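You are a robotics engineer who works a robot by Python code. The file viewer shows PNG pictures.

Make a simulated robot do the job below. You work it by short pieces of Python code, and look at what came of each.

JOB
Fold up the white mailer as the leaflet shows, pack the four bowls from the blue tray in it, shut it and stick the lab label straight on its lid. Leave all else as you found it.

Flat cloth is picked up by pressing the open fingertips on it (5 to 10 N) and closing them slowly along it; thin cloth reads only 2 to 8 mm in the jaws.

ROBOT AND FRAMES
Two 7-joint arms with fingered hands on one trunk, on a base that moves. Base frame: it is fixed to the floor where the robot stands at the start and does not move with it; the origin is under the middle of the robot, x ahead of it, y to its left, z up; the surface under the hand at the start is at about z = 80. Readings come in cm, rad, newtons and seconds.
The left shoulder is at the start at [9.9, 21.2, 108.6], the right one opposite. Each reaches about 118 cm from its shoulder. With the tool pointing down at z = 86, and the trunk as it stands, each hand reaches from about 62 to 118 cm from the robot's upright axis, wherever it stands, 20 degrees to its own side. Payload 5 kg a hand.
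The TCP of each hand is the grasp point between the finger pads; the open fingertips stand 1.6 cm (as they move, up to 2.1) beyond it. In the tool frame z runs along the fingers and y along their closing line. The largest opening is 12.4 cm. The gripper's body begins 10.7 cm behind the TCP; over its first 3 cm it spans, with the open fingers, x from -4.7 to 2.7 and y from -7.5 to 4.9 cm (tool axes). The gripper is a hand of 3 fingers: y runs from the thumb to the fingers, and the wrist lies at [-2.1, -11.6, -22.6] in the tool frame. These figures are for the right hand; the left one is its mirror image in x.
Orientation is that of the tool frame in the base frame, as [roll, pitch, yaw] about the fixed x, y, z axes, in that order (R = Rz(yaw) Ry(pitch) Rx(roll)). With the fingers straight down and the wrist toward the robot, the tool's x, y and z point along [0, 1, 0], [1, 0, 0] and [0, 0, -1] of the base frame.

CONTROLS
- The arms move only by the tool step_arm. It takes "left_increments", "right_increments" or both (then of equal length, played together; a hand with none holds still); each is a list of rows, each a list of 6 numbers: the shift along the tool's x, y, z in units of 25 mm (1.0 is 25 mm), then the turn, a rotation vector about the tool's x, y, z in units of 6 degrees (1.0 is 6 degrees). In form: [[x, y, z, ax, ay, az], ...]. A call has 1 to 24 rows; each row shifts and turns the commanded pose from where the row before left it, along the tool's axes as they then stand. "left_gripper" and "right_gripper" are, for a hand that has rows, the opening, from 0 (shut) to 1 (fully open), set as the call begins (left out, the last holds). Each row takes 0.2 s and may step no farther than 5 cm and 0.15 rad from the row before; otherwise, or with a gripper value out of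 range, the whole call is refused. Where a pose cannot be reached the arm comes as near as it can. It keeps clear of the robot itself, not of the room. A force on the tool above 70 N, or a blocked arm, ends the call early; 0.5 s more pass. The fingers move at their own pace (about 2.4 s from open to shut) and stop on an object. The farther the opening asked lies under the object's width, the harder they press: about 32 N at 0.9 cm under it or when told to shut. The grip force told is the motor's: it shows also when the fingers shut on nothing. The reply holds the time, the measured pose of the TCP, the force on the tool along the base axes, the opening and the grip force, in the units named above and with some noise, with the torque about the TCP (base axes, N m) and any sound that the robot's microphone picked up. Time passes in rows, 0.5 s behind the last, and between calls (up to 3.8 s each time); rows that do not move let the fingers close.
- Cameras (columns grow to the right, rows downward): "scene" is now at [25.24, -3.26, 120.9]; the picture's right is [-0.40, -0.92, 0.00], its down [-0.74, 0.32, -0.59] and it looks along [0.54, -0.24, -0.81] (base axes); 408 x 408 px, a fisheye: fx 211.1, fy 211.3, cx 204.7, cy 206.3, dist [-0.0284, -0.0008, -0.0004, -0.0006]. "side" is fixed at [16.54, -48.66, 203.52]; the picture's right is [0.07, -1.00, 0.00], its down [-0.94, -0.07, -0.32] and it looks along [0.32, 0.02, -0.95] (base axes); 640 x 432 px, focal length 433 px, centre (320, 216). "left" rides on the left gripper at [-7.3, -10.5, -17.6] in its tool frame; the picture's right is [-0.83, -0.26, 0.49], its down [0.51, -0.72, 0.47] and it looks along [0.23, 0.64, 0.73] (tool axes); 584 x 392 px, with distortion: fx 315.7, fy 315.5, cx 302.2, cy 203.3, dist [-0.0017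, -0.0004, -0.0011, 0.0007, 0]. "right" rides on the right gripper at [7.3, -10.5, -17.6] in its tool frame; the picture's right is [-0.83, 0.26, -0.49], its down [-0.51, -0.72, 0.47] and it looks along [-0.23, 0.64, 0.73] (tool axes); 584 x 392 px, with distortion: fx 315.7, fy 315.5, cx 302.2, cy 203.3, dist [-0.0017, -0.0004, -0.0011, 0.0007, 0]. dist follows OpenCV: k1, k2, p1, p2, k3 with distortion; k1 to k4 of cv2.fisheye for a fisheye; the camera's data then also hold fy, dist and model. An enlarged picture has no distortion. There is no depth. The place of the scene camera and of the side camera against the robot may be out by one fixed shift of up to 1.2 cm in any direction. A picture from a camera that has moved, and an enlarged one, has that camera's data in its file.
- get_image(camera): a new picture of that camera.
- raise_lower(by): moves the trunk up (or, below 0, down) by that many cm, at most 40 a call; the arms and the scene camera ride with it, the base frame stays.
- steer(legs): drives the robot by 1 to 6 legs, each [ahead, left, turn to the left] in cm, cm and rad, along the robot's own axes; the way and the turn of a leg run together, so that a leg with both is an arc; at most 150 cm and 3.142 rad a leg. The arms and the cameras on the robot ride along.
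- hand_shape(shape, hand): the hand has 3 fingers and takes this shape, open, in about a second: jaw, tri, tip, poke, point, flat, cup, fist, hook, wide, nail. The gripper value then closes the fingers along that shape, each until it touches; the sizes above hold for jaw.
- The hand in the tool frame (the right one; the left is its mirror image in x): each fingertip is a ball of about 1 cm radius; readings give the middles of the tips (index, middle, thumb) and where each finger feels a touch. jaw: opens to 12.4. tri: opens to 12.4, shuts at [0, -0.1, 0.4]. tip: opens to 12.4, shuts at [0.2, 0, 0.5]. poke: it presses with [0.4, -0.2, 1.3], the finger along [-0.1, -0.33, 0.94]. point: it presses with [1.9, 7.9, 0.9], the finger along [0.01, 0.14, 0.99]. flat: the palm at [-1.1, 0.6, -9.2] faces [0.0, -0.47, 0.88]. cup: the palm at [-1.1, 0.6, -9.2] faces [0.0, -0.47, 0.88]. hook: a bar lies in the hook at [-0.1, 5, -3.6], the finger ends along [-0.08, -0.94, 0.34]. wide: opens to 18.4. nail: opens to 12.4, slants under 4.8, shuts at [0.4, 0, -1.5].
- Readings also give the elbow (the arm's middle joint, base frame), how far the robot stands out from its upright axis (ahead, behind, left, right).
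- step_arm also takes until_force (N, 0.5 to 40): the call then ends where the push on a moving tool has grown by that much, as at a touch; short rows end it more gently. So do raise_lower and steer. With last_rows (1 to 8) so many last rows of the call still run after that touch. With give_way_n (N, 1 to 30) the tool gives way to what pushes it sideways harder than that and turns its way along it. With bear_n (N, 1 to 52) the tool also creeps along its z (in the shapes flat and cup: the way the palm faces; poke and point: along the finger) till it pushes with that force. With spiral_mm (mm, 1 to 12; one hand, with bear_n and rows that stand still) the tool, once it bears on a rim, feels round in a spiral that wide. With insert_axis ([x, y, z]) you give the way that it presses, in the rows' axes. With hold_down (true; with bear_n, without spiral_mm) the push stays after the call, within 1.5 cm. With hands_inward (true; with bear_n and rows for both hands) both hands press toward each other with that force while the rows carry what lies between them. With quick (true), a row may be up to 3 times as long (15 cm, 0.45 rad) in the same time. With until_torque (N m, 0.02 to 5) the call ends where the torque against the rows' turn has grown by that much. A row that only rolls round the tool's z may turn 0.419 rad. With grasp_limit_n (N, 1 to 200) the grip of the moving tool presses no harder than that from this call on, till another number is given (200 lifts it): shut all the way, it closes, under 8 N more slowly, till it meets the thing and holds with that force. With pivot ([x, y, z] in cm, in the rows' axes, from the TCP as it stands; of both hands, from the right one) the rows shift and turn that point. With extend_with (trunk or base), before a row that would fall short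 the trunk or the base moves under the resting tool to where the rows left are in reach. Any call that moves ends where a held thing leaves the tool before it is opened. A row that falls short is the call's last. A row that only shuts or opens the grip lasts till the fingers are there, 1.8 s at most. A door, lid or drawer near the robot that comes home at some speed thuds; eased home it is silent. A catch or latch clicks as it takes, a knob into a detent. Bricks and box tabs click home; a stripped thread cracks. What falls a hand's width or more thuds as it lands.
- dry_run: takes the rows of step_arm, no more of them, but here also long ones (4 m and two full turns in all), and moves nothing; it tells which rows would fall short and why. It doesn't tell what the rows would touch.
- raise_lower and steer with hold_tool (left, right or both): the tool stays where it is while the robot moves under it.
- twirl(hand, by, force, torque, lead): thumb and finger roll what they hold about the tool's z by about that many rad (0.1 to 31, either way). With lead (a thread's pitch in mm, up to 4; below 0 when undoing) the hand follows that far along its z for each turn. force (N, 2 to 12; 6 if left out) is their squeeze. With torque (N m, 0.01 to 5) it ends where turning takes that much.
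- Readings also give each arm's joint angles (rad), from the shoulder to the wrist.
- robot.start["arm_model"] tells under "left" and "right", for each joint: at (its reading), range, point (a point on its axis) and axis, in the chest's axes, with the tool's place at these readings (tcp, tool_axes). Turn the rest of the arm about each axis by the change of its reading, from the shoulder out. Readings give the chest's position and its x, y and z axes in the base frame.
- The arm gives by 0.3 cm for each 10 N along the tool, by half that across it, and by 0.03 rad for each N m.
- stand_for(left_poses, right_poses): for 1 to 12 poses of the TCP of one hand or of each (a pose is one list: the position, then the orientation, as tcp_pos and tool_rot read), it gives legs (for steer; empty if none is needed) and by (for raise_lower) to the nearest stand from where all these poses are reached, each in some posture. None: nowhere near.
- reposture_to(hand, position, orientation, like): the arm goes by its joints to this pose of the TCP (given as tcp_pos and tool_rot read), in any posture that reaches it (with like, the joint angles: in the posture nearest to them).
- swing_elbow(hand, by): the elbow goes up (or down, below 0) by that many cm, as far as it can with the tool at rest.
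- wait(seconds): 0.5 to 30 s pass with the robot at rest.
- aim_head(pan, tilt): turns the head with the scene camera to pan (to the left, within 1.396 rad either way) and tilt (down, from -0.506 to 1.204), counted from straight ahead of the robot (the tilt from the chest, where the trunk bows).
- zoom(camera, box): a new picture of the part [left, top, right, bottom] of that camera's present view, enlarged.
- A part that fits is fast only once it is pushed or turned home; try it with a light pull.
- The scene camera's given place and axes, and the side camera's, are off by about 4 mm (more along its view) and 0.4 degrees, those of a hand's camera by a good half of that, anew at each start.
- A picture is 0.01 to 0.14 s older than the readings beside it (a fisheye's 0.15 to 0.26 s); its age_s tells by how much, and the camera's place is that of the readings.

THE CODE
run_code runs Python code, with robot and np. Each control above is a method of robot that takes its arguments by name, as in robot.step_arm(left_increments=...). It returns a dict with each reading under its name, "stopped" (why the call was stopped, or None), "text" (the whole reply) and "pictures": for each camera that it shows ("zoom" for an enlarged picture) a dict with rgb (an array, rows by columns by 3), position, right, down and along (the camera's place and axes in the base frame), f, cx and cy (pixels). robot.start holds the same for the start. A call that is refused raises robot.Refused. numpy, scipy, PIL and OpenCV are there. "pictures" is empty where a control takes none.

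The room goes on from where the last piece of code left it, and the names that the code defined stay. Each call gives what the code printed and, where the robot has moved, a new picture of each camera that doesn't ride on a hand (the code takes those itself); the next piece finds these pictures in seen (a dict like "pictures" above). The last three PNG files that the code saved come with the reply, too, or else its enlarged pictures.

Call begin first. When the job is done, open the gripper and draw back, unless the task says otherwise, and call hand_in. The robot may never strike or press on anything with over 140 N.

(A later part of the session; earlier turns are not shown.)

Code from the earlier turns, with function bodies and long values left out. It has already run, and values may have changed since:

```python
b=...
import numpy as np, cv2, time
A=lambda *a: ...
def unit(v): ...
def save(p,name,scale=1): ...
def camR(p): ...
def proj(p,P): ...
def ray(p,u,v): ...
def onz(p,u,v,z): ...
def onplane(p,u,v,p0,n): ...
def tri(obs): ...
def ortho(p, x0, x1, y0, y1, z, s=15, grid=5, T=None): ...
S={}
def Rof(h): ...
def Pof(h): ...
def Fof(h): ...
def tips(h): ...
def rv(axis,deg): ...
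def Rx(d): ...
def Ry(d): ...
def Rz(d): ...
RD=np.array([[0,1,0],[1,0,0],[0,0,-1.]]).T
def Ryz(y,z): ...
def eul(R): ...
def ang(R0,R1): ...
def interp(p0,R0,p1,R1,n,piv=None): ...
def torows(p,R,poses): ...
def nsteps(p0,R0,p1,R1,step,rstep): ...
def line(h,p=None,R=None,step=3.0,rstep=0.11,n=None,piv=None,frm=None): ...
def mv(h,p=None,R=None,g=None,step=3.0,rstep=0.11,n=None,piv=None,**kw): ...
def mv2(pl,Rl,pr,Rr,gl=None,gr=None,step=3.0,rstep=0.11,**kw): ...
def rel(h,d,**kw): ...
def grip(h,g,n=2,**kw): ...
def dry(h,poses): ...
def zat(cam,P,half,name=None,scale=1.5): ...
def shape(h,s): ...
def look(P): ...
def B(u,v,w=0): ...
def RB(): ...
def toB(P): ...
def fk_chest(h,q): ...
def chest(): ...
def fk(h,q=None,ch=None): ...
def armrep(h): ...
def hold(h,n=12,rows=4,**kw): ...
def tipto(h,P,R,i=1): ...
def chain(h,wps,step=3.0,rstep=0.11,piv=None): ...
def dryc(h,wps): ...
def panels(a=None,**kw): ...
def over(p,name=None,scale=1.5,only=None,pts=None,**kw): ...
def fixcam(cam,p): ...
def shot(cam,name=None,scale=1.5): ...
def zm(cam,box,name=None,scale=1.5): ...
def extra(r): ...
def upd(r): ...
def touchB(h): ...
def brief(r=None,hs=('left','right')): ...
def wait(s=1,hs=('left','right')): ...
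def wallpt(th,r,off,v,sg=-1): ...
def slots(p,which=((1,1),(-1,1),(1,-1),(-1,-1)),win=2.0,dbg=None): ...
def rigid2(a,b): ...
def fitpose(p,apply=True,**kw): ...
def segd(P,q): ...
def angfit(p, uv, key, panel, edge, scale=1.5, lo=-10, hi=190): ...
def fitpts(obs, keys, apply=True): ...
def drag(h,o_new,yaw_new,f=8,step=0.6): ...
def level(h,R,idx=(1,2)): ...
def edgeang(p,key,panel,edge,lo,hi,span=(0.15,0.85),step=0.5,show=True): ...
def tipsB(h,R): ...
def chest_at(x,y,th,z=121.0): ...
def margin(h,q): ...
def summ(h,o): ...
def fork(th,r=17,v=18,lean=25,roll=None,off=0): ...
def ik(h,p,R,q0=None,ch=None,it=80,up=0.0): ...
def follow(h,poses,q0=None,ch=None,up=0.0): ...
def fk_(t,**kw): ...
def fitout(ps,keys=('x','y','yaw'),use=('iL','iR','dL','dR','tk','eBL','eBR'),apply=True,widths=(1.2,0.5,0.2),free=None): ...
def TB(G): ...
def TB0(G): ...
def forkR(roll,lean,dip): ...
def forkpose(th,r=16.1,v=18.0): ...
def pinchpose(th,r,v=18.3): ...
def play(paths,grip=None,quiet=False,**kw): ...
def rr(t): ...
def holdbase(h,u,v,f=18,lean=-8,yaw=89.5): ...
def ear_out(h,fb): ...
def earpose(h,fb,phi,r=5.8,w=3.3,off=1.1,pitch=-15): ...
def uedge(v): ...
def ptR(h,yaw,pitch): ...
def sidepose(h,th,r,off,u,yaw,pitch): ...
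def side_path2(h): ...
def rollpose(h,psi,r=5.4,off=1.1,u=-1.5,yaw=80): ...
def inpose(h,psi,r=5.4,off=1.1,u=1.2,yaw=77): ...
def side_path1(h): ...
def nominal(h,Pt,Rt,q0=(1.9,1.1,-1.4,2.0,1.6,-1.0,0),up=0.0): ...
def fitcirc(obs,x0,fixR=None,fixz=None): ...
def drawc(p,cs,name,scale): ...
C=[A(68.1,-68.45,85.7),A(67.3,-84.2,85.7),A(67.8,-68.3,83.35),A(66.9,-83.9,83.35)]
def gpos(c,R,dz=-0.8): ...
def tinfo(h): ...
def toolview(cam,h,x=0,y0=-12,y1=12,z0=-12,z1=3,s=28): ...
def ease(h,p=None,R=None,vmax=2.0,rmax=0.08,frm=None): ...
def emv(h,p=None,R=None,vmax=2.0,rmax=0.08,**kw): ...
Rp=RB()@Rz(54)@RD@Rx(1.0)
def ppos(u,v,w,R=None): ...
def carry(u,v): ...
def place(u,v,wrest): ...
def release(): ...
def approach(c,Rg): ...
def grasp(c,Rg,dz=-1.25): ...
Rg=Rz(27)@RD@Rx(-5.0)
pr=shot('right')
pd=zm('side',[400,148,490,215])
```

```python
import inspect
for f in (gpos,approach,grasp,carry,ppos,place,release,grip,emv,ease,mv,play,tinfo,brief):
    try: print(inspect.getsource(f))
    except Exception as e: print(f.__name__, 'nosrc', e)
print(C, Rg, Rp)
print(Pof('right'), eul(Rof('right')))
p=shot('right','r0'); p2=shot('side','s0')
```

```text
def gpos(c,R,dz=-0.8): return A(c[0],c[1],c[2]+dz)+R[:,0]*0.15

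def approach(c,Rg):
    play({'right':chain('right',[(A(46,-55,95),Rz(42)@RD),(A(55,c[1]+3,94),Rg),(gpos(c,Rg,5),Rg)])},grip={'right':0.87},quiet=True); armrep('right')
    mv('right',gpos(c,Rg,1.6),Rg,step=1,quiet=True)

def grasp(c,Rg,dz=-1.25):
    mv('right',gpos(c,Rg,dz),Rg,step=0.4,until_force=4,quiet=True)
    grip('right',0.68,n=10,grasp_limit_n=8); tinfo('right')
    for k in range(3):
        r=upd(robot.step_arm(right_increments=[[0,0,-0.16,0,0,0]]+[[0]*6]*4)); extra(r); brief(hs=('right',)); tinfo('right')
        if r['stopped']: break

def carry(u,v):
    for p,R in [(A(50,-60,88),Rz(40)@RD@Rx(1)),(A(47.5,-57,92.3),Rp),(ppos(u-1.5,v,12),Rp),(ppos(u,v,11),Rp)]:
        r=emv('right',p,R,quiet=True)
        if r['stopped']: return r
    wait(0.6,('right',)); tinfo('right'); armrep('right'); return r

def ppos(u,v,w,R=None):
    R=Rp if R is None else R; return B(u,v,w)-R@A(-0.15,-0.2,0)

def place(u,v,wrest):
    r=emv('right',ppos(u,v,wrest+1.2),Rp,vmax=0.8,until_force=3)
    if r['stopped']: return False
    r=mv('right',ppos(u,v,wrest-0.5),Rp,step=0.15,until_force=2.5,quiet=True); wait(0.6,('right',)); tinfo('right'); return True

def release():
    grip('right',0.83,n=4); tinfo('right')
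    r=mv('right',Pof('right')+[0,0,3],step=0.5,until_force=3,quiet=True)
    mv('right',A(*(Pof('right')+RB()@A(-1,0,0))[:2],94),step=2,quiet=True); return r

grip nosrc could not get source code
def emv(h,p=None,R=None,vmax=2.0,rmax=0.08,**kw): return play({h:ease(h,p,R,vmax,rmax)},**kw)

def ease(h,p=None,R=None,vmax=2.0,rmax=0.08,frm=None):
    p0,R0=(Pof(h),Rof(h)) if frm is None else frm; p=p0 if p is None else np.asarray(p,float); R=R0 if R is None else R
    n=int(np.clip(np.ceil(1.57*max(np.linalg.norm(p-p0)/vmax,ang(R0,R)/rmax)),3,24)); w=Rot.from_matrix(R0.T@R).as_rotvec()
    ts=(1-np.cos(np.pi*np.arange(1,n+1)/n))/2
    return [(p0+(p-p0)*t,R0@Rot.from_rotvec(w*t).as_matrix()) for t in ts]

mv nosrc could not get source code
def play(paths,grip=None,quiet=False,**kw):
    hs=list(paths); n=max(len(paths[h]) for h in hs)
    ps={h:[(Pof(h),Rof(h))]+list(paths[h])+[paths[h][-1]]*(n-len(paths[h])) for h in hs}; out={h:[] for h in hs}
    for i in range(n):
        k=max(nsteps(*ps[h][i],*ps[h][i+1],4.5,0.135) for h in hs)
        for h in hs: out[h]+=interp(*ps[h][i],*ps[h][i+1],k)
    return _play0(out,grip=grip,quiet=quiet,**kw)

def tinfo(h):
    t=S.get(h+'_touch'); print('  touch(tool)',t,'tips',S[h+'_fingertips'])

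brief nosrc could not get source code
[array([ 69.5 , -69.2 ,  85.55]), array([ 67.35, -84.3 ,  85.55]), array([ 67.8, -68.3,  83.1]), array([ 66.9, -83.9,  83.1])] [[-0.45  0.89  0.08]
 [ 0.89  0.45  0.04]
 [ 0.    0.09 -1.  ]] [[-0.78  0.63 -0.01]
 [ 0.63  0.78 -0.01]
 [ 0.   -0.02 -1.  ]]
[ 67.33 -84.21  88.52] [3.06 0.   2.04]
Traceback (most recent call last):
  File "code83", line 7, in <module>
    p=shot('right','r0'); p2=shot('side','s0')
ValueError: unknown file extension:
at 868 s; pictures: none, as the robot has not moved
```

```python
p=shot('right','r0.png'); p2=shot('side','s0.png'); p3=shot('scene','c0.png')
print(S['right_fingertips'], S.get('right_opening'))
print([k for k in S])
```

```text
[[0.79, 8.99, -0.88], [-1.57, 8.89, -0.67], [0.0, -9.17, -0.81]] 15.99
['stopped', 'text', 't', 'left_tcp_pos', 'left_tool_rot', 'left_ft_force', 'left_wrist_torque', 'left_opening', 'left_grasp_force', 'left_shape', 'left_fingertips', 'left_joint angles', 'left_elbow', 'right_tcp_pos', 'right_tool_rot', 'right_ft_force', 'right_wrist_torque', 'right_opening', 'right_grasp_force', 'right_shape', 'right_fingertips', 'right_joint angles', 'right_elbow', 'trunk travel left (down, up)', 'robot x, y, heading', 'stands out', 'chest position', 'chest axes', 'head pan, tilt', "right joints allow a turn about the tool's z of", 'right hand out of reach, approached as far as the arm can', "left joints allow a turn about the tool's z of", 'stopped in row 13 (left hand)', 'stopped in row 11 (left hand)', 'stopped in row 20 (right hand)', 'stopped in row 10 (right hand)', 'stopped in row 12 (right hand)', 'stopped in row 8 (right hand)', 'stopped in row 8 (left hand)', 'stopped in row 9 (left hand)', 'stopped in row 2 (left hand)', 'heard', 'stopped in row 11 (right hand)', 'stopped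 in row 4 (right hand)']
at 868 s; pictures: r0.png, s0.png, c0.png
```

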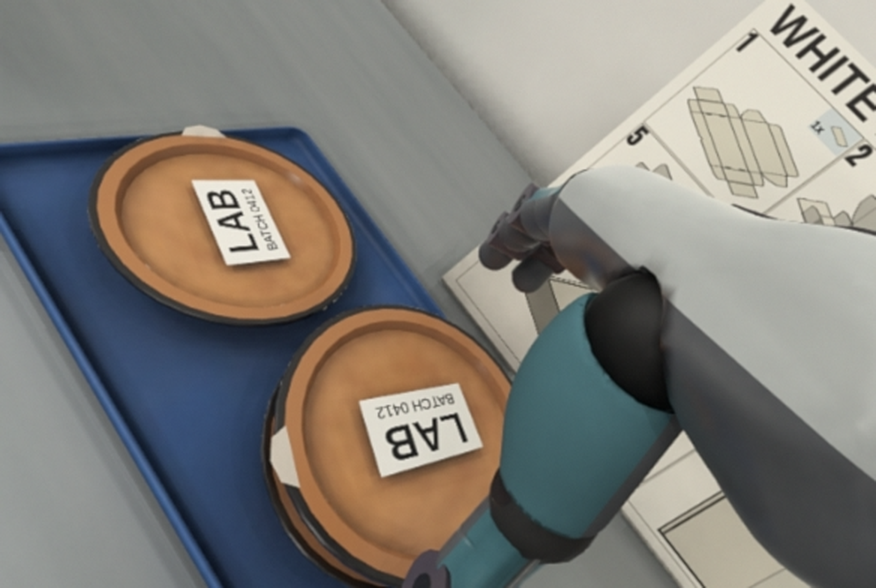

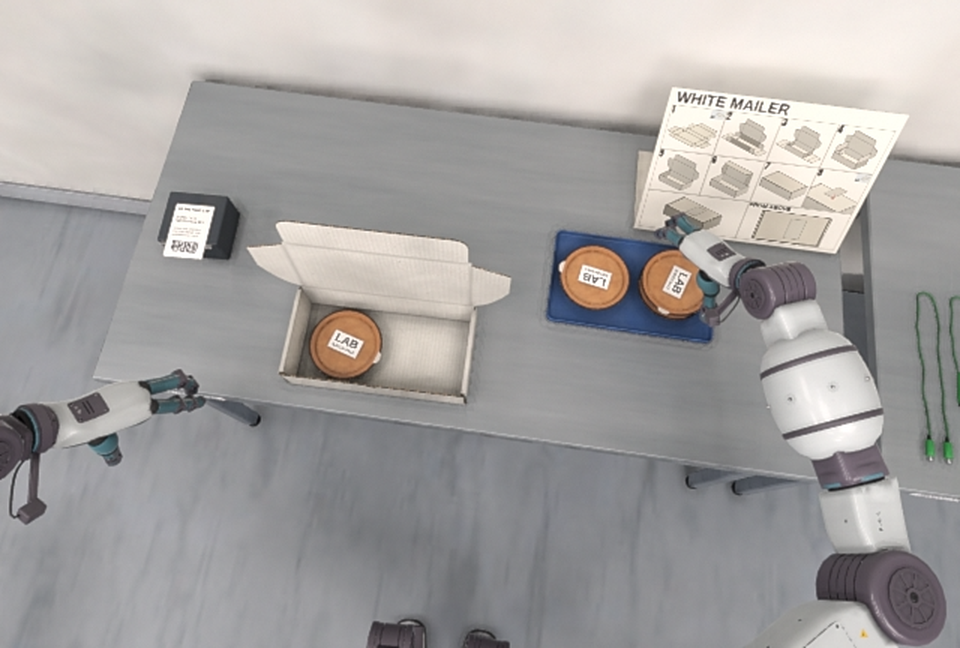

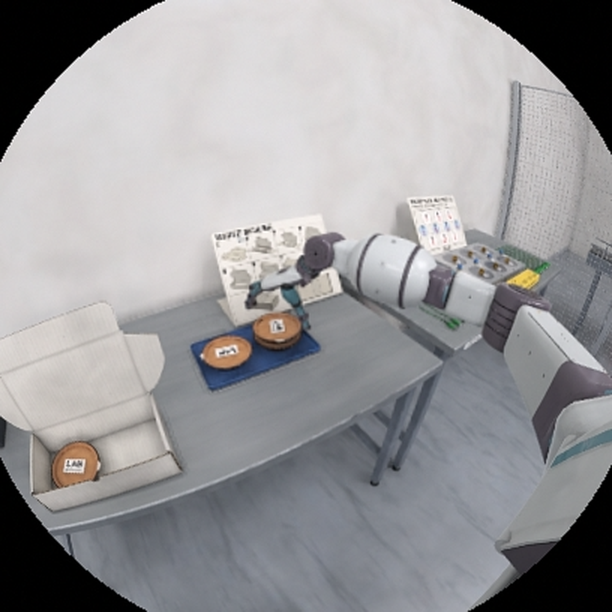

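```python
C[1]=A(67.25,-84.2,85.55)
r=mv('right',gpos(C[1],Rg,-1.15),Rg,step=0.4,until_force=4,quiet=True); brief(hs=('right',)); tinfo('right')
grip('right',0.68,n=10,grasp_limit_n=11); tinfo('right')
for k in range(3):
    r=upd(robot.step_arm(right_increments=[[0,0,-0.16,0,0,0]]+[[0]*6]*4)); extra(r); brief(hs=('right',)); tinfo('right')
    if r['stopped']: break
p=shot('right','r0.png'); zat('scene',C[1],12,'c0.png')
```

```text
R pB [ 20.04 -55.15   4.27] FB [-0.51  0.28  0.3 ] op 15.99 g 0.1 wide  
  touch(tool) None tips [[0.79, 8.99, -0.88], [-1.57, 8.89, -0.67], [0.0, -9.17, -0.81]]
  L pB [-22.44  28.6   23.89] FBm [-0.04 -0.11  0.04] op 12.09 g 0.1 jaw  
  R pB [ 20.26 -55.07   4.65] FBm [ 0.26 -0.21  3.08] op 13.13 g 11.3 wide  [ 25.62 -51.     5.45] [ 26.63 -52.89   5.14] [ 14.01 -58.64   5.38]
  touch(tool) [[0.83, 6.73, -0.1], [-1.31, 6.62, 0.2], [0.06, -7.08, -1.48]] tips [[0.82, 7.62, 0.23], [-1.63, 7.38, 0.22], [0.01, -8.18, -0.18]]
  R pB [ 20.23 -55.22   4.85] FBm [0.89 0.15 3.39] op 13.14 g 11.1 wide  [ 25.68 -51.14   5.41] [ 26.74 -52.93   5.33] [ 13.95 -58.68   5.63]
  touch(tool) [[0.79, 6.78, 0.14], [-1.29, 6.79, 0.22], [0.16, -7.05, -1.52]] tips [[0.82, 7.62, 0.23], [-1.59, 7.52, 0.33], [0.09, -7.96, -0.07]]
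  R pB [ 20.13 -55.26   5.62] FBm [-1.19 -0.91  8.68] op 11.71 g 4.0 wide  [ 25.71 -51.17   5.26] [ 27.33 -52.47   5.2 ] [ 14.78 -58.28   6.02]
  touch(tool) [[0.74, 6.79, 1.15], [-1.19, 7.53, 1.3], [0.07, -6.06, -1.11]] tips [[0.84, 6.87, 0.49], [-1.54, 7.43, 0.35], [0.05, -7.13, 0.23]]
  R pB [ 19.94 -55.2    5.72] FBm [0.53 0.14 4.22] op 11.47 g 1.0 wide  [ 25.36 -51.09   5.29] [ 27.11 -52.4    5.18] [ 14.59 -58.06   6.2 ]
  touch(tool) [[0.83, 6.67, 1.14], [-1.18, 7.51, 1.34], [0.21, -5.98, -1.12]] tips [[0.72, 6.83, 0.45], [-1.59, 7.4, 0.38], [0.01, -7.17, 0.21]]
at 877 s; pictures: scene, side, r0.png, c0.png
```

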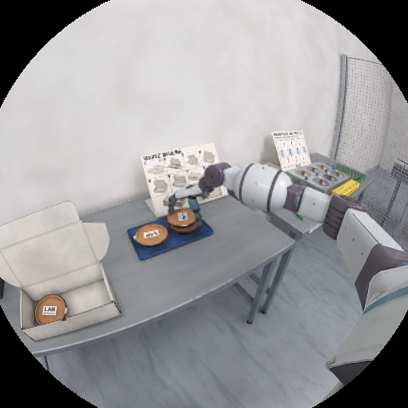

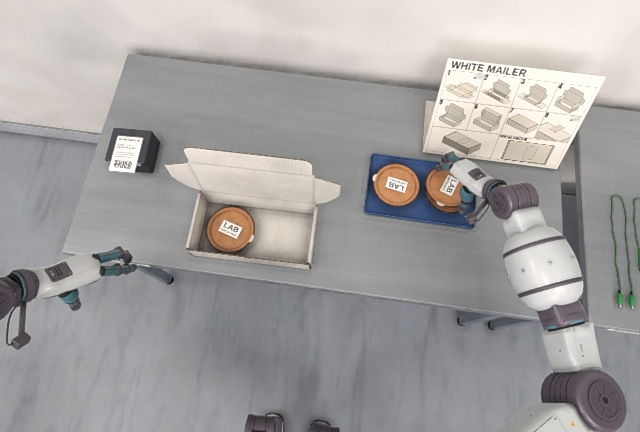

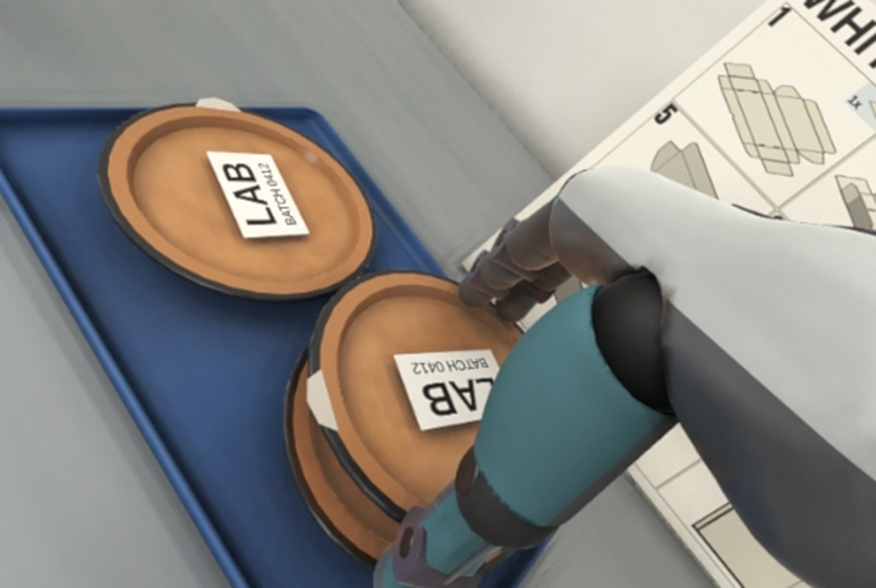

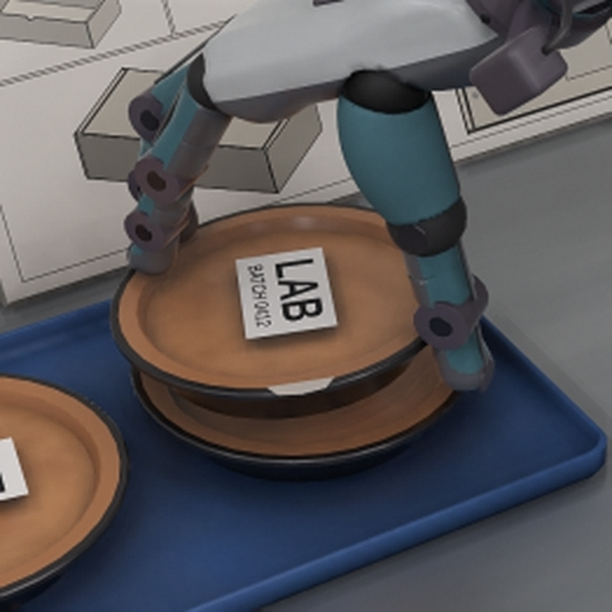

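```python
r=mv('right',Pof('right')+[0,0,0.35],Rg,step=0.2,n=2,quiet=True); brief(hs=('right',)); tinfo('right')
grip('right',0.88,n=6); tinfo('right')
Rg=Rz(27)@RD@Rx(-1.5)
mv('right',A(67.25,-84.2,89.5),Rg,step=1,quiet=True); brief(hs=('right',))
pr=shot('right','r0.png'); ps=zat('side',C[1],12,'s0.png'); pc=zat('scene',C[1],12,'c0.png')
```

```text
R pB [ 20.05 -55.3    5.92] FB [0.26 0.91 2.4 ] op 11.59 g 0.6 wide  [ 25.47 -51.26   5.3 ] [ 27.2  -52.6    5.11] [ 14.67 -58.24   6.47]
  touch(tool) [[0.81, 6.64, 1.19], [-1.21, 7.45, 1.45], [0.14, -6.06, -1.07]] tips [[0.83, 6.87, 0.41], [-1.59, 7.4, 0.38], [-0.1, -7.21, 0.16]]
  L pB [-22.41  28.4   23.71] FBm [0.   0.   0.17] op 12.09 g 0.1 jaw  
  R pB [ 20.01 -55.2    5.85] FBm [-0.15 -0.01  1.26] op 16.35 g 0.0 wide  
  touch(tool) None tips [[0.79, 8.96, -0.95], [-1.59, 9.11, -0.74], [-0.06, -9.21, -0.94]]
  R pB [ 20.24 -55.45   9.22] FB [ 0.19  0.21 -0.3 ] op 16.35 g 0.0 wide  
at 882 s; pictures: scene, side, r0.png, s0.png, c0.png
```

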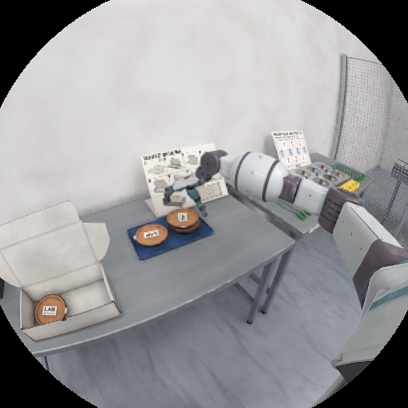

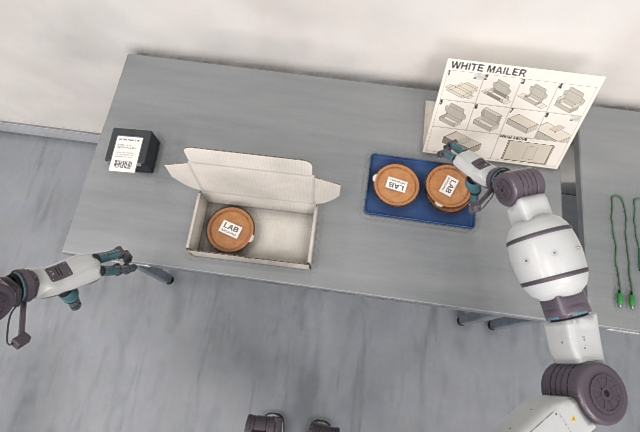

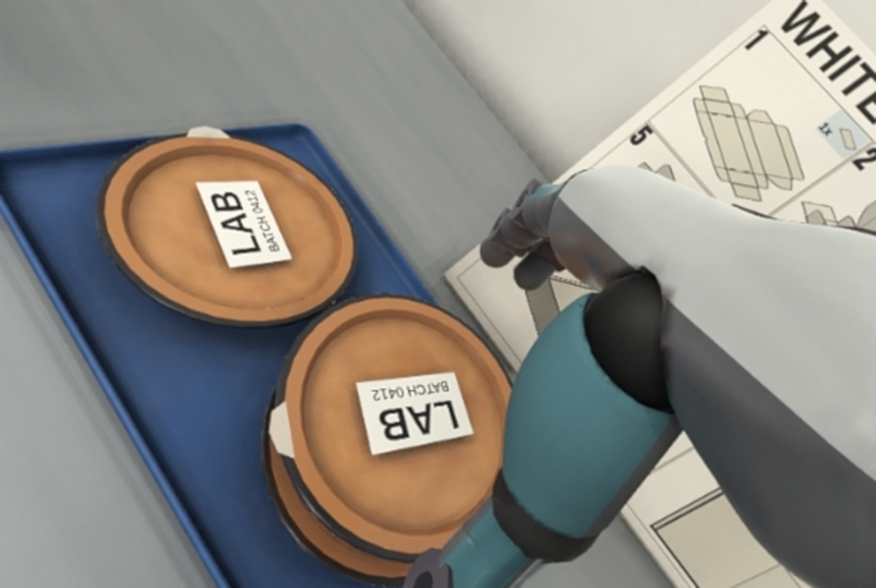

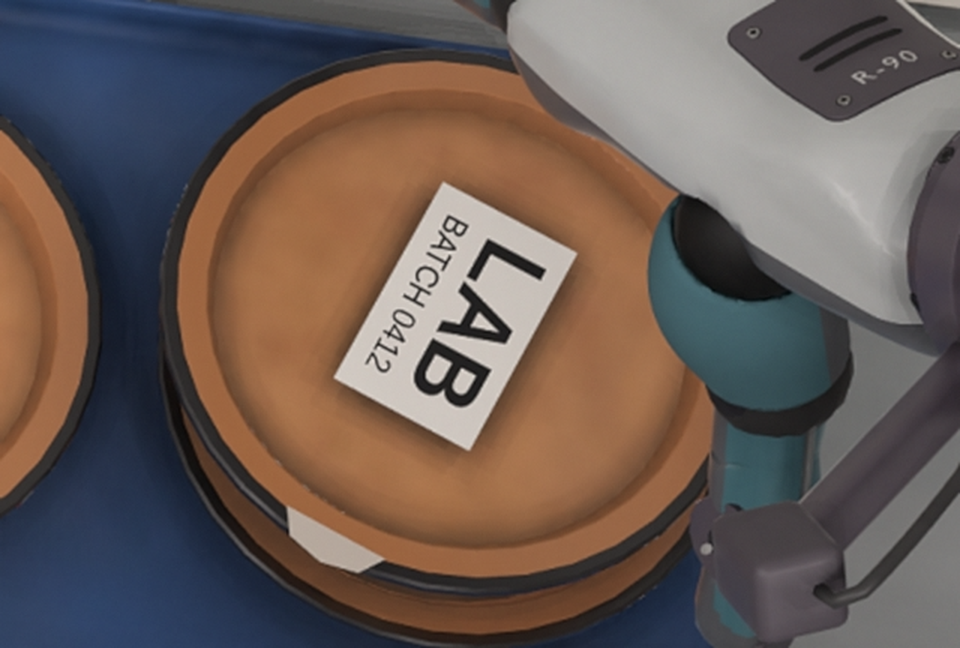

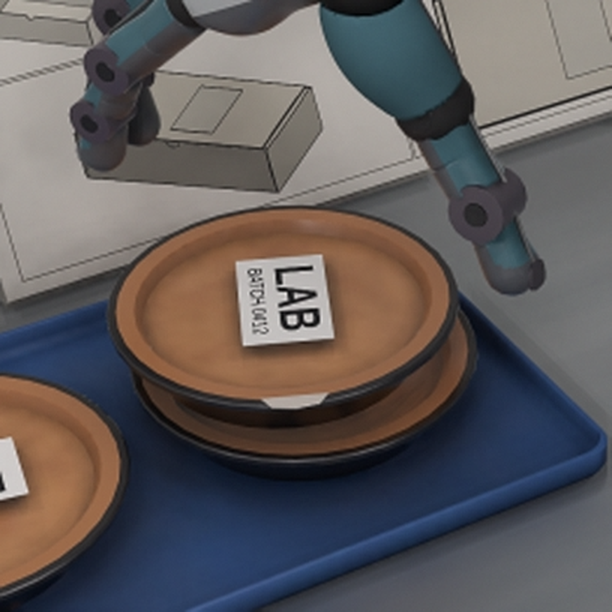

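```python
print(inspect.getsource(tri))
def lc(p,pts,s,z):
    return np.mean([onz(p,u/s,v/s,z) for u,v in pts],0)
a=[(444,183),(578,253),(469,451),(334,378)]; b=[(357,381),(455,372),(472,435),(369,454)]
print(ps['rgb'].shape,pr['rgb'].shape)
for z in (85.3,85.6,85.9): print(z,lc(ps,a,1.5,z),lc(pr,b,1.5,z))
c=lc(pr,b,1.5,85.6)
drawc(ps,[[*c,7.0]],'s0.png',1.5); _=drawc(pr,[[*c,7.0]],'r0.png',1.5)
```

```text
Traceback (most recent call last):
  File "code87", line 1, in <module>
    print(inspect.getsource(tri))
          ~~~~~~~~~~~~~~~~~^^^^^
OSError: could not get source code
at 882 s; pictures: none, as the robot has not moved
```

```python
def lc(p,pts,s,z):
    return np.mean([onz(p,u/s,v/s,z) for u,v in pts],0)
a=[(444,183),(578,253),(469,451),(334,378)]; b=[(357,381),(455,372),(472,435),(369,454)]
print(ps['rgb'].shape,pr['rgb'].shape)
for z in (85.3,85.6,85.9): print(z,lc(ps,a,1.5,z),lc(pr,b,1.5,z))
c=lc(pr,b,1.5,85.6)
drawc(ps,[[*c,7.0]],'s0.png',1.5); _=drawc(pr,[[*c,7.0]],'r0.png',1.5)
```

```text
(432, 640, 3) (392, 584, 3)
85.3 [ 67.76 -83.59  85.3 ] [ 68.14 -83.58  85.3 ]
85.6 [ 67.63 -83.5   85.6 ] [ 67.94 -83.57  85.6 ]
85.9 [ 67.5  -83.42  85.9 ] [ 67.74 -83.56  85.9 ]
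at 882 s; pictures: s0.png, r0.png
```

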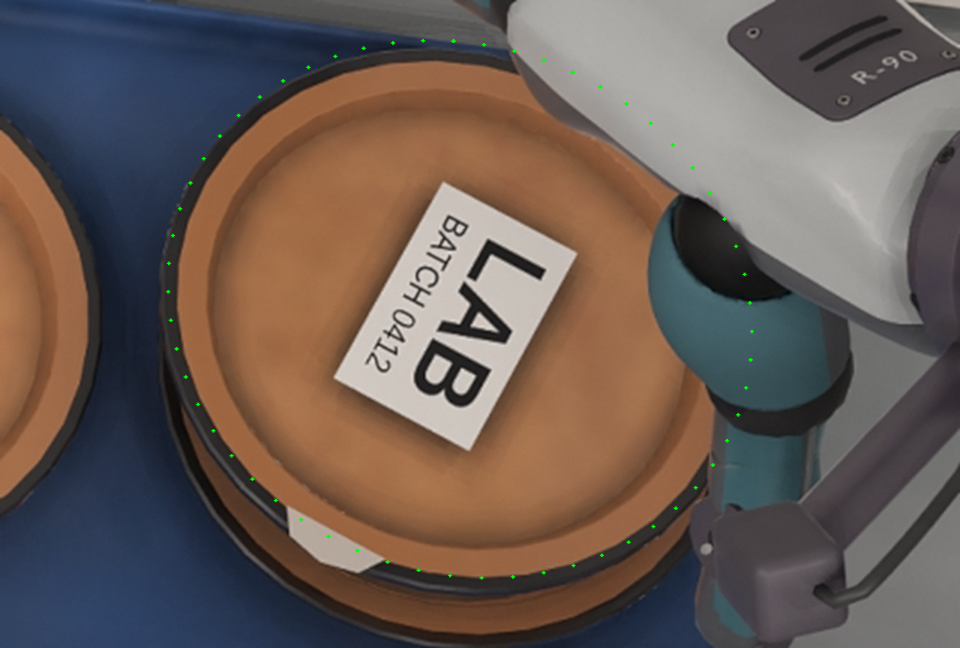

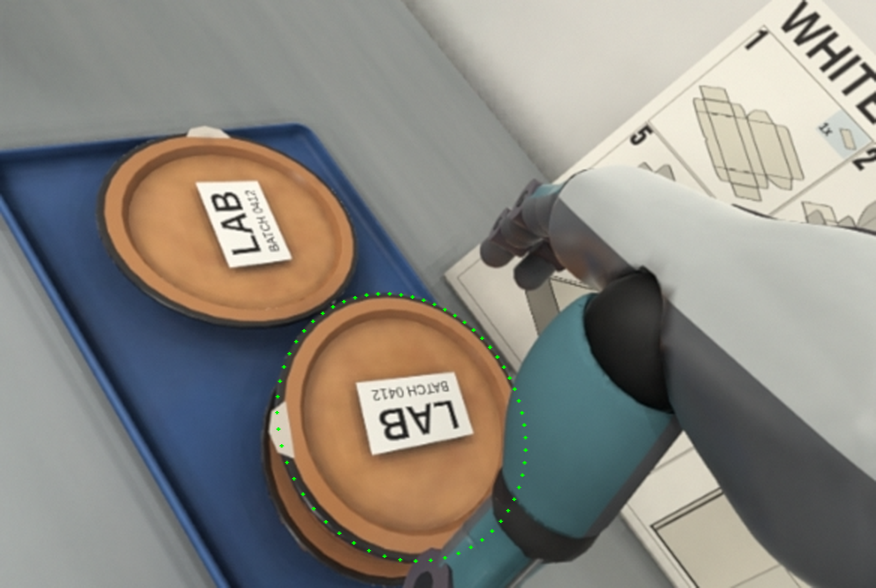

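```python
C[1]=A(67.85,-83.55,85.55)
Rg=Rz(27)@RD@Rx(-1.0)
mv('right',gpos(C[1],Rg,1.5),Rg,step=1,quiet=True)
r=mv('right',gpos(C[1],Rg,-1.55),Rg,step=0.4,until_force=4,quiet=True); wait(0.5,('right',)); tinfo('right')
grip('right',0.68,n=10,grasp_limit_n=10); tinfo('right')
Pc=Pof('right').copy()
for k in range(3):
    r=upd(robot.step_arm(right_increments=[[0,0,-0.14,0,0,0]]+[[0]*6]*4)); extra(r); brief(hs=('right',)); tinfo('right')
    if r['stopped'] or S['right_opening']<12.9: break
zat('scene',C[1],12,'c0.png')
```

```text
R pB [ 20.66 -54.58   3.9 ] FBm [-0.16 -0.13  0.07] op 16.35 g 0.0 wide  
  touch(tool) None tips [[0.79, 8.96, -0.95], [-1.59, 9.11, -0.74], [-0.06, -9.21, -0.94]]
  L pB [-22.44  28.41  23.71] FBm [-0.01  0.03  0.05] op 12.09 g 0.2 jaw  
  R pB [ 20.55 -54.72   4.14] FBm [0.02 0.02 1.54] op 13.77 g 10.0 wide  [ 26.06 -50.58   5.5 ] - [ 14.33 -58.16   5.27]
  touch(tool) [[0.85, 6.87, -1.17], None, [0.11, -7.08, -1.33]] tips [[0.86, 7.75, 0.11], [-1.59, 7.3, 0.37], [0.06, -7.99, -0.33]]
  R pB [ 20.57 -54.55   4.16] FBm [ 0.36 -0.04 -1.01] op 13.78 g 10.0 wide  [ 25.96 -50.45   5.3 ] - [ 14.27 -58.04   5.4 ]
  touch(tool) [[0.87, 6.74, -0.99], None, [0.1, -7.17, -1.4]] tips [[0.89, 7.69, 0.11], [-1.59, 7.3, 0.37], [0.06, -7.99, -0.33]]
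  R pB [ 20.55 -54.58   4.46] FBm [-0.03 -0.21 -2.24] op 13.77 g 9.6 wide  [ 25.99 -50.39   5.36] [ 27.08 -52.33   5.14] [ 14.3  -58.06   5.71]
  touch(tool) [[0.92, 6.82, -0.76], [-1.3, 6.8, -0.53], [0.09, -7.12, -1.4]] tips [[0.89, 7.69, 0.11], [-1.59, 7.3, 0.37], [0.06, -7.99, -0.33]]
  R pB [ 20.74 -54.52   4.89] FBm [-0.16  0.13 -2.31] op 13.95 g 10.3 wide  [ 26.16 -50.42   5.73] [ 27.14 -52.34   5.44] [ 14.38 -58.03   6.24]
  touch(tool) [[0.86, 6.76, -0.7], [-1.29, 6.64, -0.4], [0.12, -7.24, -1.51]] tips [[0.83, 7.47, 0.13], [-1.63, 7.26, 0.23], [-0.01, -7.95, -0.42]]
at 892 s; pictures: scene, side, c0.png
```

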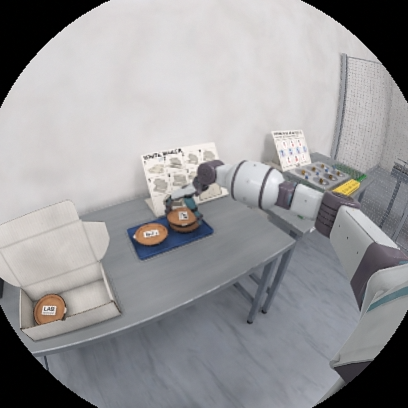

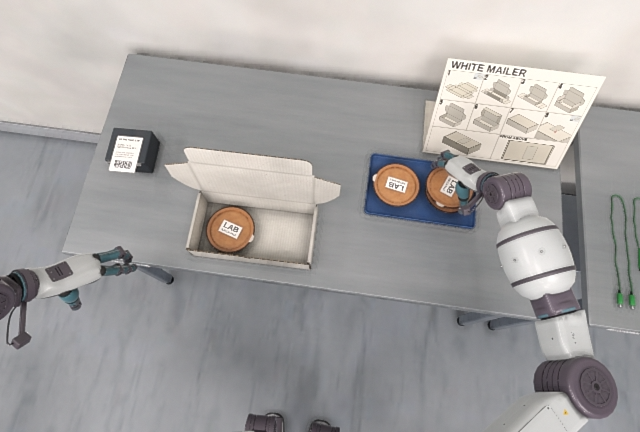

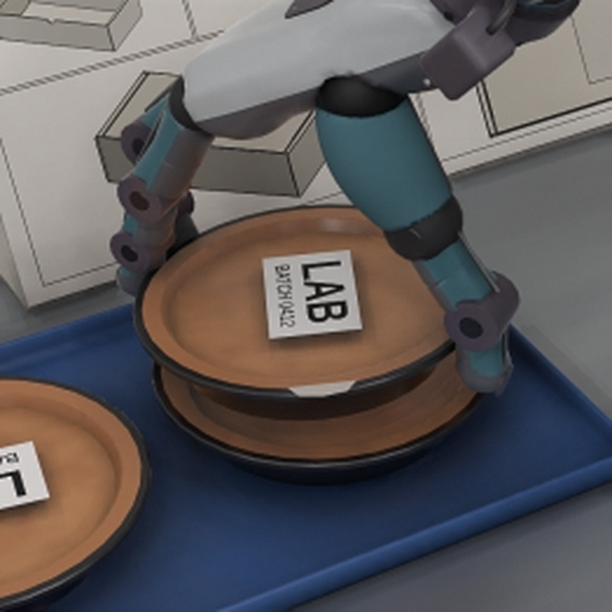

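```python
for k in range(3):
    wait(1.5,('right',)); tinfo('right')
r=emv('right',Pof('right')+[0,0,1.0],Rg,vmax=0.5); tinfo('right')
wait(1.0,('right',)); tinfo('right')
```

```text
R pB [ 20.74 -54.52   4.88] FBm [ 0.07  0.19 -2.17] op 13.87 g 10.1 wide  [ 26.14 -50.42   5.67] [ 27.12 -52.33   5.35] [ 14.39 -58.03   6.13]
  touch(tool) [[0.87, 6.74, -0.65], [-1.28, 6.63, -0.32], [0.12, -7.23, -1.41]] tips [[0.87, 7.5, 0.21], [-1.63, 7.26, 0.23], [-0.01, -7.95, -0.42]]
  R pB [ 20.74 -54.52   4.88] FBm [ 0.2  -0.04 -2.16] op 13.87 g 9.8 wide  [ 26.07 -50.4    5.69] [ 27.04 -52.25   5.29] [ 14.45 -57.96   6.12]
  touch(tool) [[0.92, 6.69, -0.67], [-1.17, 6.6, -0.26], [0.15, -7.14, -1.39]] tips [[0.94, 7.49, 0.12], [-1.54, 7.2, 0.34], [-0.03, -8.05, -0.35]]
  R pB [ 20.74 -54.52   4.88] FBm [ 0.01 -0.1  -2.22] op 13.73 g 9.6 wide  [ 26.14 -50.39   5.71] [ 27.2  -52.31   5.3 ] [ 14.44 -58.     6.15]
  touch(tool) [[0.89, 6.75, -0.69], [-1.3, 6.71, -0.27], [0.12, -7.17, -1.43]] tips [[0.78, 7.65, 0.07], [-1.55, 7.34, 0.29], [0.01, -8.03, -0.27]]
  L pB [-22.33  28.43  23.74] FB [0.86 0.74 0.4 ] op 12.09 g 0.0 jaw  
  R pB [ 20.66 -54.58   5.81] FB [-0.79 -0.24 -2.8 ] op 13.94 g 10.1 wide  [ 25.99 -50.53   6.52] [ 27.03 -52.47   6.32] [ 14.36 -58.16   7.13]
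  touch(tool) [[0.87, 6.65, -0.59], [-1.33, 6.59, -0.41], [0.03, -7.22, -1.44]] tips [[0.87, 7.51, 0.13], [-1.5, 7.22, 0.3], [0.01, -8.17, -0.35]]
  R pB [ 20.65 -54.59   5.78] FBm [ 0.02 -0.12 -2.55] op 13.95 g 10.2 wide  [ 26.01 -50.57   6.63] [ 27.02 -52.44   6.35] [ 14.44 -58.17   7.06]
  touch(tool) [[0.82, 6.66, -0.73], [-1.3, 6.61, -0.47], [-0.02, -7.15, -1.4]] tips [[0.87, 7.51, 0.13], [-1.5, 7.22, 0.3], [0.01, -8.17, -0.35]]
at 898 s; pictures: scene, side
```

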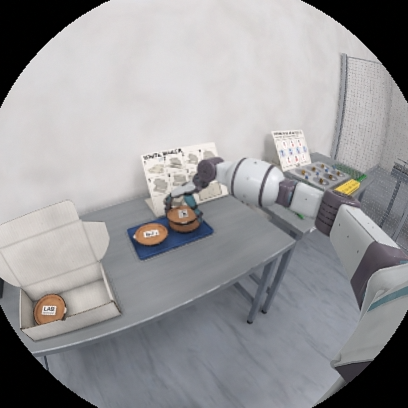

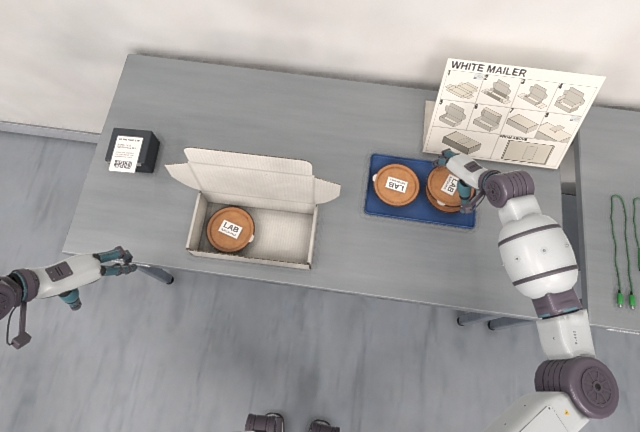

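```python
PITCH=-2.0
Rp=RB()@Rz(54)@RD@Rx(PITCH)
def carry(u,v):
    p0=Pof('right')
    for p,R in [(A(p0[0]-0.5,p0[1],max(p0[2],87.3)),Rg),(A(50,-60,87.5),Rz(40)@RD@Rx(PITCH)),(A(47.5,-57,92.3),Rp),(ppos(u-1.5,v,12),Rp),(ppos(u,v,11),Rp)]:
        r=emv('right',p,R,quiet=True); tinfo('right')
        if r['stopped']: return r
    wait(0.6,('right',)); tinfo('right'); armrep('right'); return r
r=carry(0.3,-7.3)
pr=shot('right','r0.png'); ps=zat('side',B(0,-3,5),22,'s0.png'); pc=zat('scene',B(0,-3,5),22,'c0.png')
```

```text
touch(tool) [[0.93, 6.74, -0.7], [-1.36, 6.49, -0.39], [-0.02, -7.14, -1.43]] tips [[0.87, 7.51, 0.13], [-1.5, 7.22, 0.3], [0.01, -8.17, -0.35]]
  touch(tool) [[0.8, 6.86, 0.07], [-1.32, 6.8, -0.2], [0.1, -7.07, -1.21]] tips [[0.83, 7.57, 0.17], [-1.57, 7.27, 0.34], [0.06, -7.88, -0.2]]
  touch(tool) [[0.8, 6.78, 0.08], [-1.28, 6.83, -0.22], [0.06, -7.06, -1.15]] tips [[0.83, 7.57, 0.17], [-1.57, 7.27, 0.34], [0.06, -7.88, -0.2]]
  touch(tool) [[0.66, 6.8, 0.0], [-1.32, 6.79, -0.12], [0.05, -7.06, -1.2]] tips [[0.76, 7.51, 0.23], [-1.57, 7.27, 0.34], [0.05, -7.96, -0.25]]
  touch(tool) [[0.82, 6.79, 0.16], [-1.16, 6.77, -0.26], [-0.02, -7.07, -1.17]] tips [[0.89, 7.65, 0.17], [-1.57, 7.27, 0.34], [-0.12, -7.88, -0.27]]
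  R pB [ 0.31 -7.02 11.24] FBm [ 0.12 -0.01 -2.1 ] op 13.45 g 9.9 wide  [ 3.65 -1.   11.32] [ 5.28 -2.16 11.68] [ -3.71 -12.75  12.14]
  touch(tool) [[0.83, 6.83, 0.18], [-1.17, 6.87, -0.18], [-0.11, -6.96, -1.16]] tips [[0.89, 7.65, 0.17], [-1.57, 7.27, 0.34], [-0.12, -7.88, -0.27]]
right q [ 1.76  0.53 -1.31  1.93  1.06 -1.12  0.42] elbow [ 27.67 -86.69 106.48] wrist [ 43.6  -45.96 113.56] fk err [ 0.01 -0.01  0.01]
at 911 s; pictures: scene, side, r0.png, s0.png, c0.png
```

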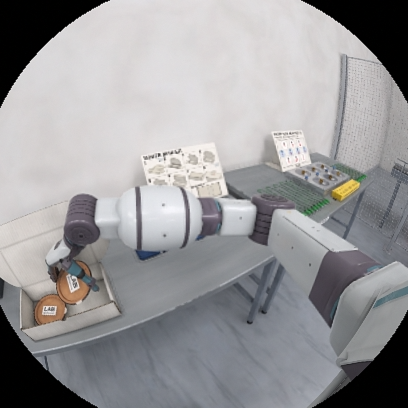

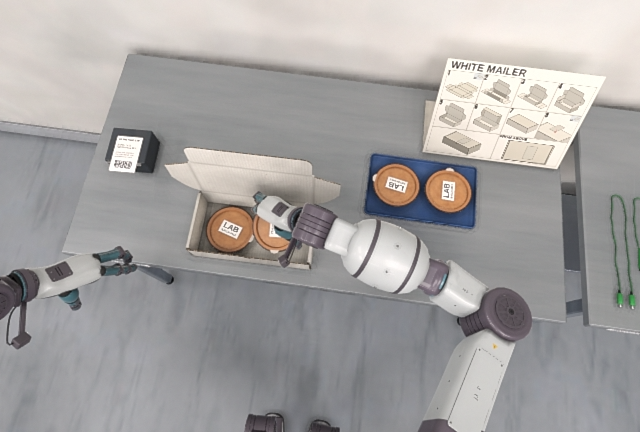

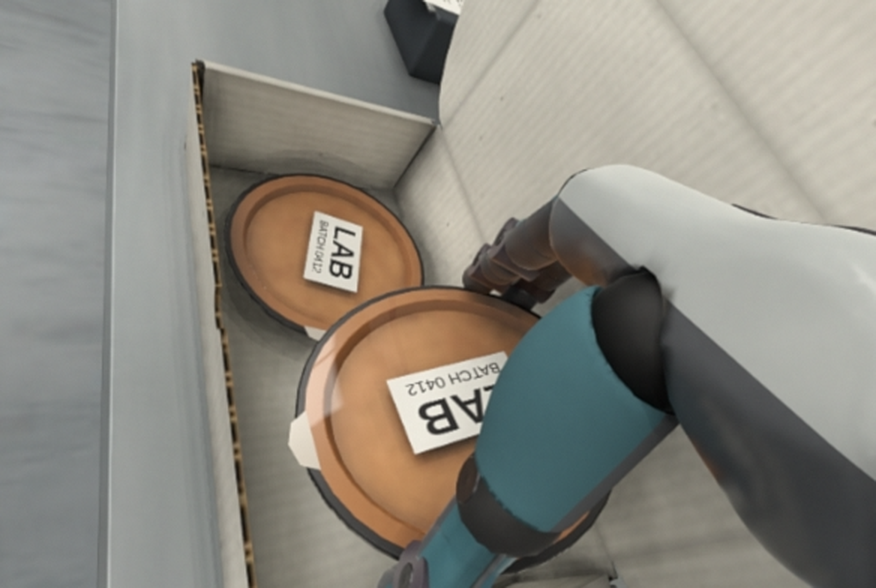

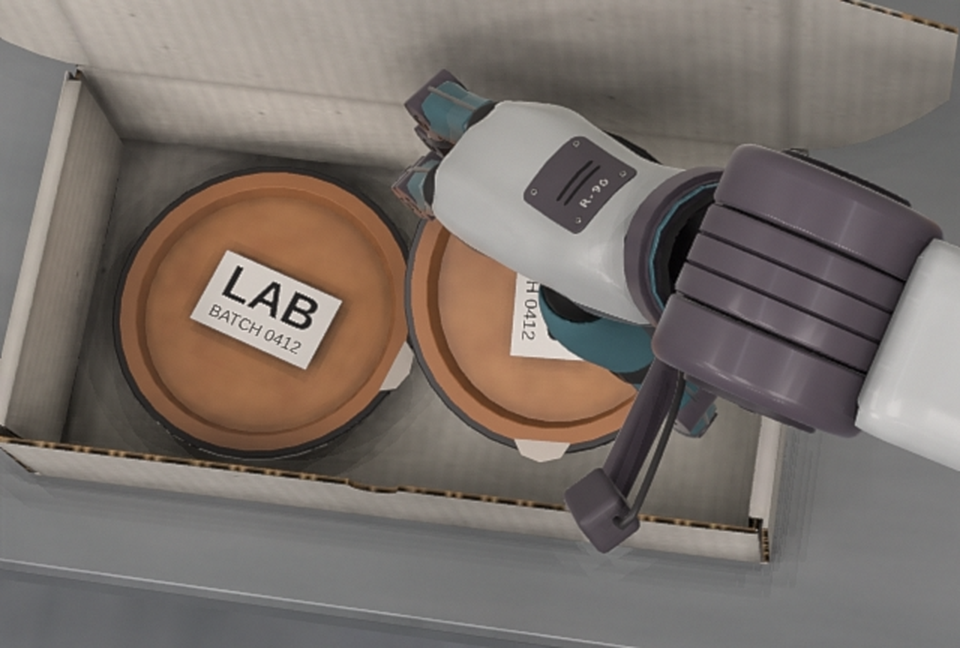

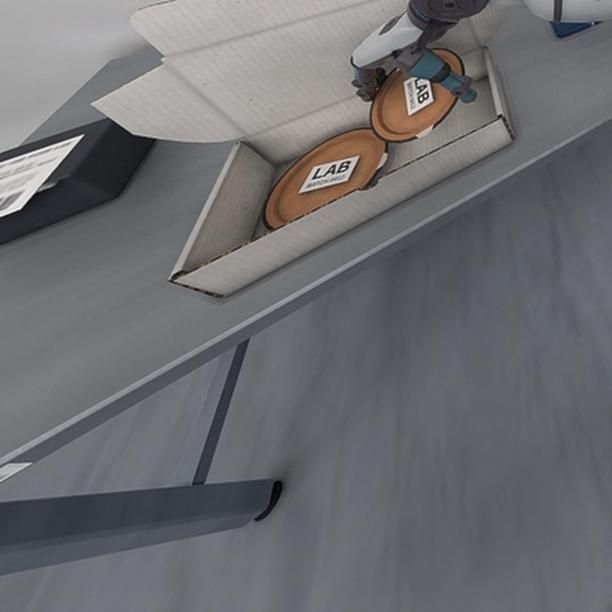

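```python
r=emv('right',ppos(0.3,-7.5,3.9),Rp,vmax=0.55,until_force=3); tinfo('right')
if not r['stopped']:
    r=mv('right',ppos(0.3,-7.5,1.6),Rp,step=0.15,until_force=2.5,quiet=True); wait(0.6,('right',)); tinfo('right')
pr=shot('right','r0.png')
```

```text
L pB [-22.33  28.44  23.74] FB [ 0.52 -0.38 -0.1 ] op 12.09 g 0.0 jaw  
  R pB [ 0.36 -7.07  3.67] FB [-0.21  0.29 -2.8 ] op 13.53 g 9.6 wide  [ 3.75 -1.19  3.83] [ 5.31 -2.26  4.25] [ -3.78 -12.76   4.63]
  touch(tool) [[0.71, 6.75, 0.09], [-1.18, 6.82, -0.32], [0.01, -7.0, -1.22]] tips [[0.87, 7.66, 0.2], [-1.57, 7.27, 0.34], [0.05, -7.92, -0.21]]
  > stopped in row 8 (right hand): the force on the tool changed by as much as was asked; the commanded pose now lies on the row's line, as far along as the tool got
  R pB [ 0.29 -7.2   2.92] FBm [-0.44  0.69 -1.13] op 13.47 g 10.0 wide  [ 3.69 -1.3   3.18] [ 5.35 -2.5   3.26] [ -3.88 -12.93   3.92]
  touch(tool) [[0.73, 6.78, -0.02], [-1.31, 6.79, -0.1], [-0.01, -7.04, -1.25]] tips [[0.87, 7.59, 0.16], [-1.57, 7.27, 0.34], [-0.12, -7.91, -0.19]]
at 919 s; pictures: scene, side, r0.png
```

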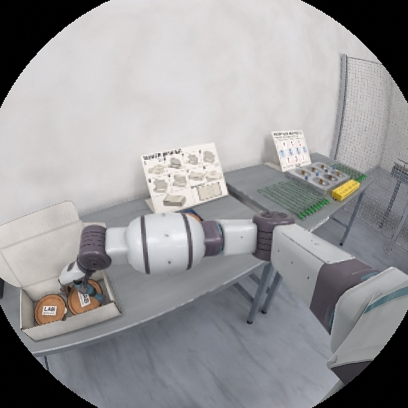

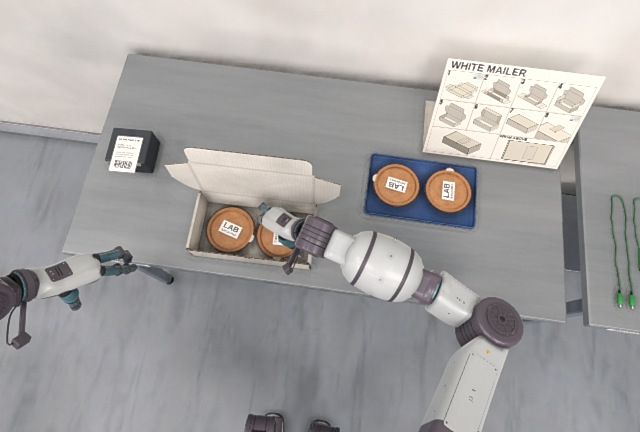

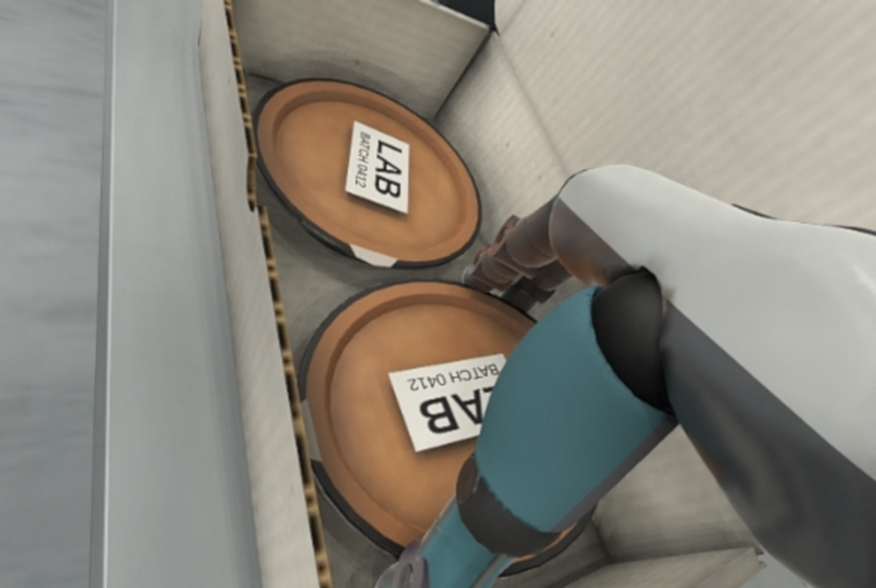

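```python
r=mv('right',Pof('right')+[0,0,-0.55],Rp,step=0.1,until_force=4,quiet=True); wait(0.6,('right',)); tinfo('right')
r=release(); brief(hs=('right',))
Rg=Rz(27)@RD@Rx(-1.0)
play({'right':chain('right',[(A(46,-55,95),Rz(42)@RD),(A(58,-66,93),Rg),(A(67.8,-68.4,89),Rg)])},grip={'right':0.87},quiet=True); armrep('right')
pr=shot('right','r0.png'); ps=zat('side',A(67.6,-76,83),20,'s0.png'); pb=zat('side',B(0,0,5),22,'s1.png')
```

```text
R pB [ 0.34 -7.23  2.48] FBm [ 0.84 -0.89  0.83] op 13.42 g 10.3 wide  [ 3.72 -1.29  2.76] [ 5.49 -2.64  2.69] [ -3.95 -12.94   3.48]
  touch(tool) [[0.77, 6.8, -0.01], [-1.46, 6.75, 0.04], [0.11, -7.1, -1.27]] tips [[0.87, 7.59, 0.16], [-1.57, 7.27, 0.34], [0.0, -7.94, -0.23]]
  L pB [-22.35  28.44  23.75] FBm [ 0.02 -0.12  0.16] op 12.09 g 0.1 jaw  
  R pB [ 0.33 -7.16  2.5 ] FBm [ 0.26 -0.03  0.14] op 15.29 g 0.0 wide  
  touch(tool) None tips [[0.92, 8.57, -0.53], [-1.52, 8.61, -0.46], [0.0, -8.63, -0.77]]
  R pB [-0.63 -7.16 13.89] FB [ 0.51 -0.28  0.7 ] op 15.29 g 0.1 wide  
right q [ 1.72  0.81 -1.19  1.52  1.22 -1.    0.14] elbow [ 19.61 -97.57 108.26] wrist [ 58.07 -75.79 111.22] fk err [-0.02 -0.05  0.09]
at 930 s; pictures: scene, side, r0.png, s0.png, s1.png
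```

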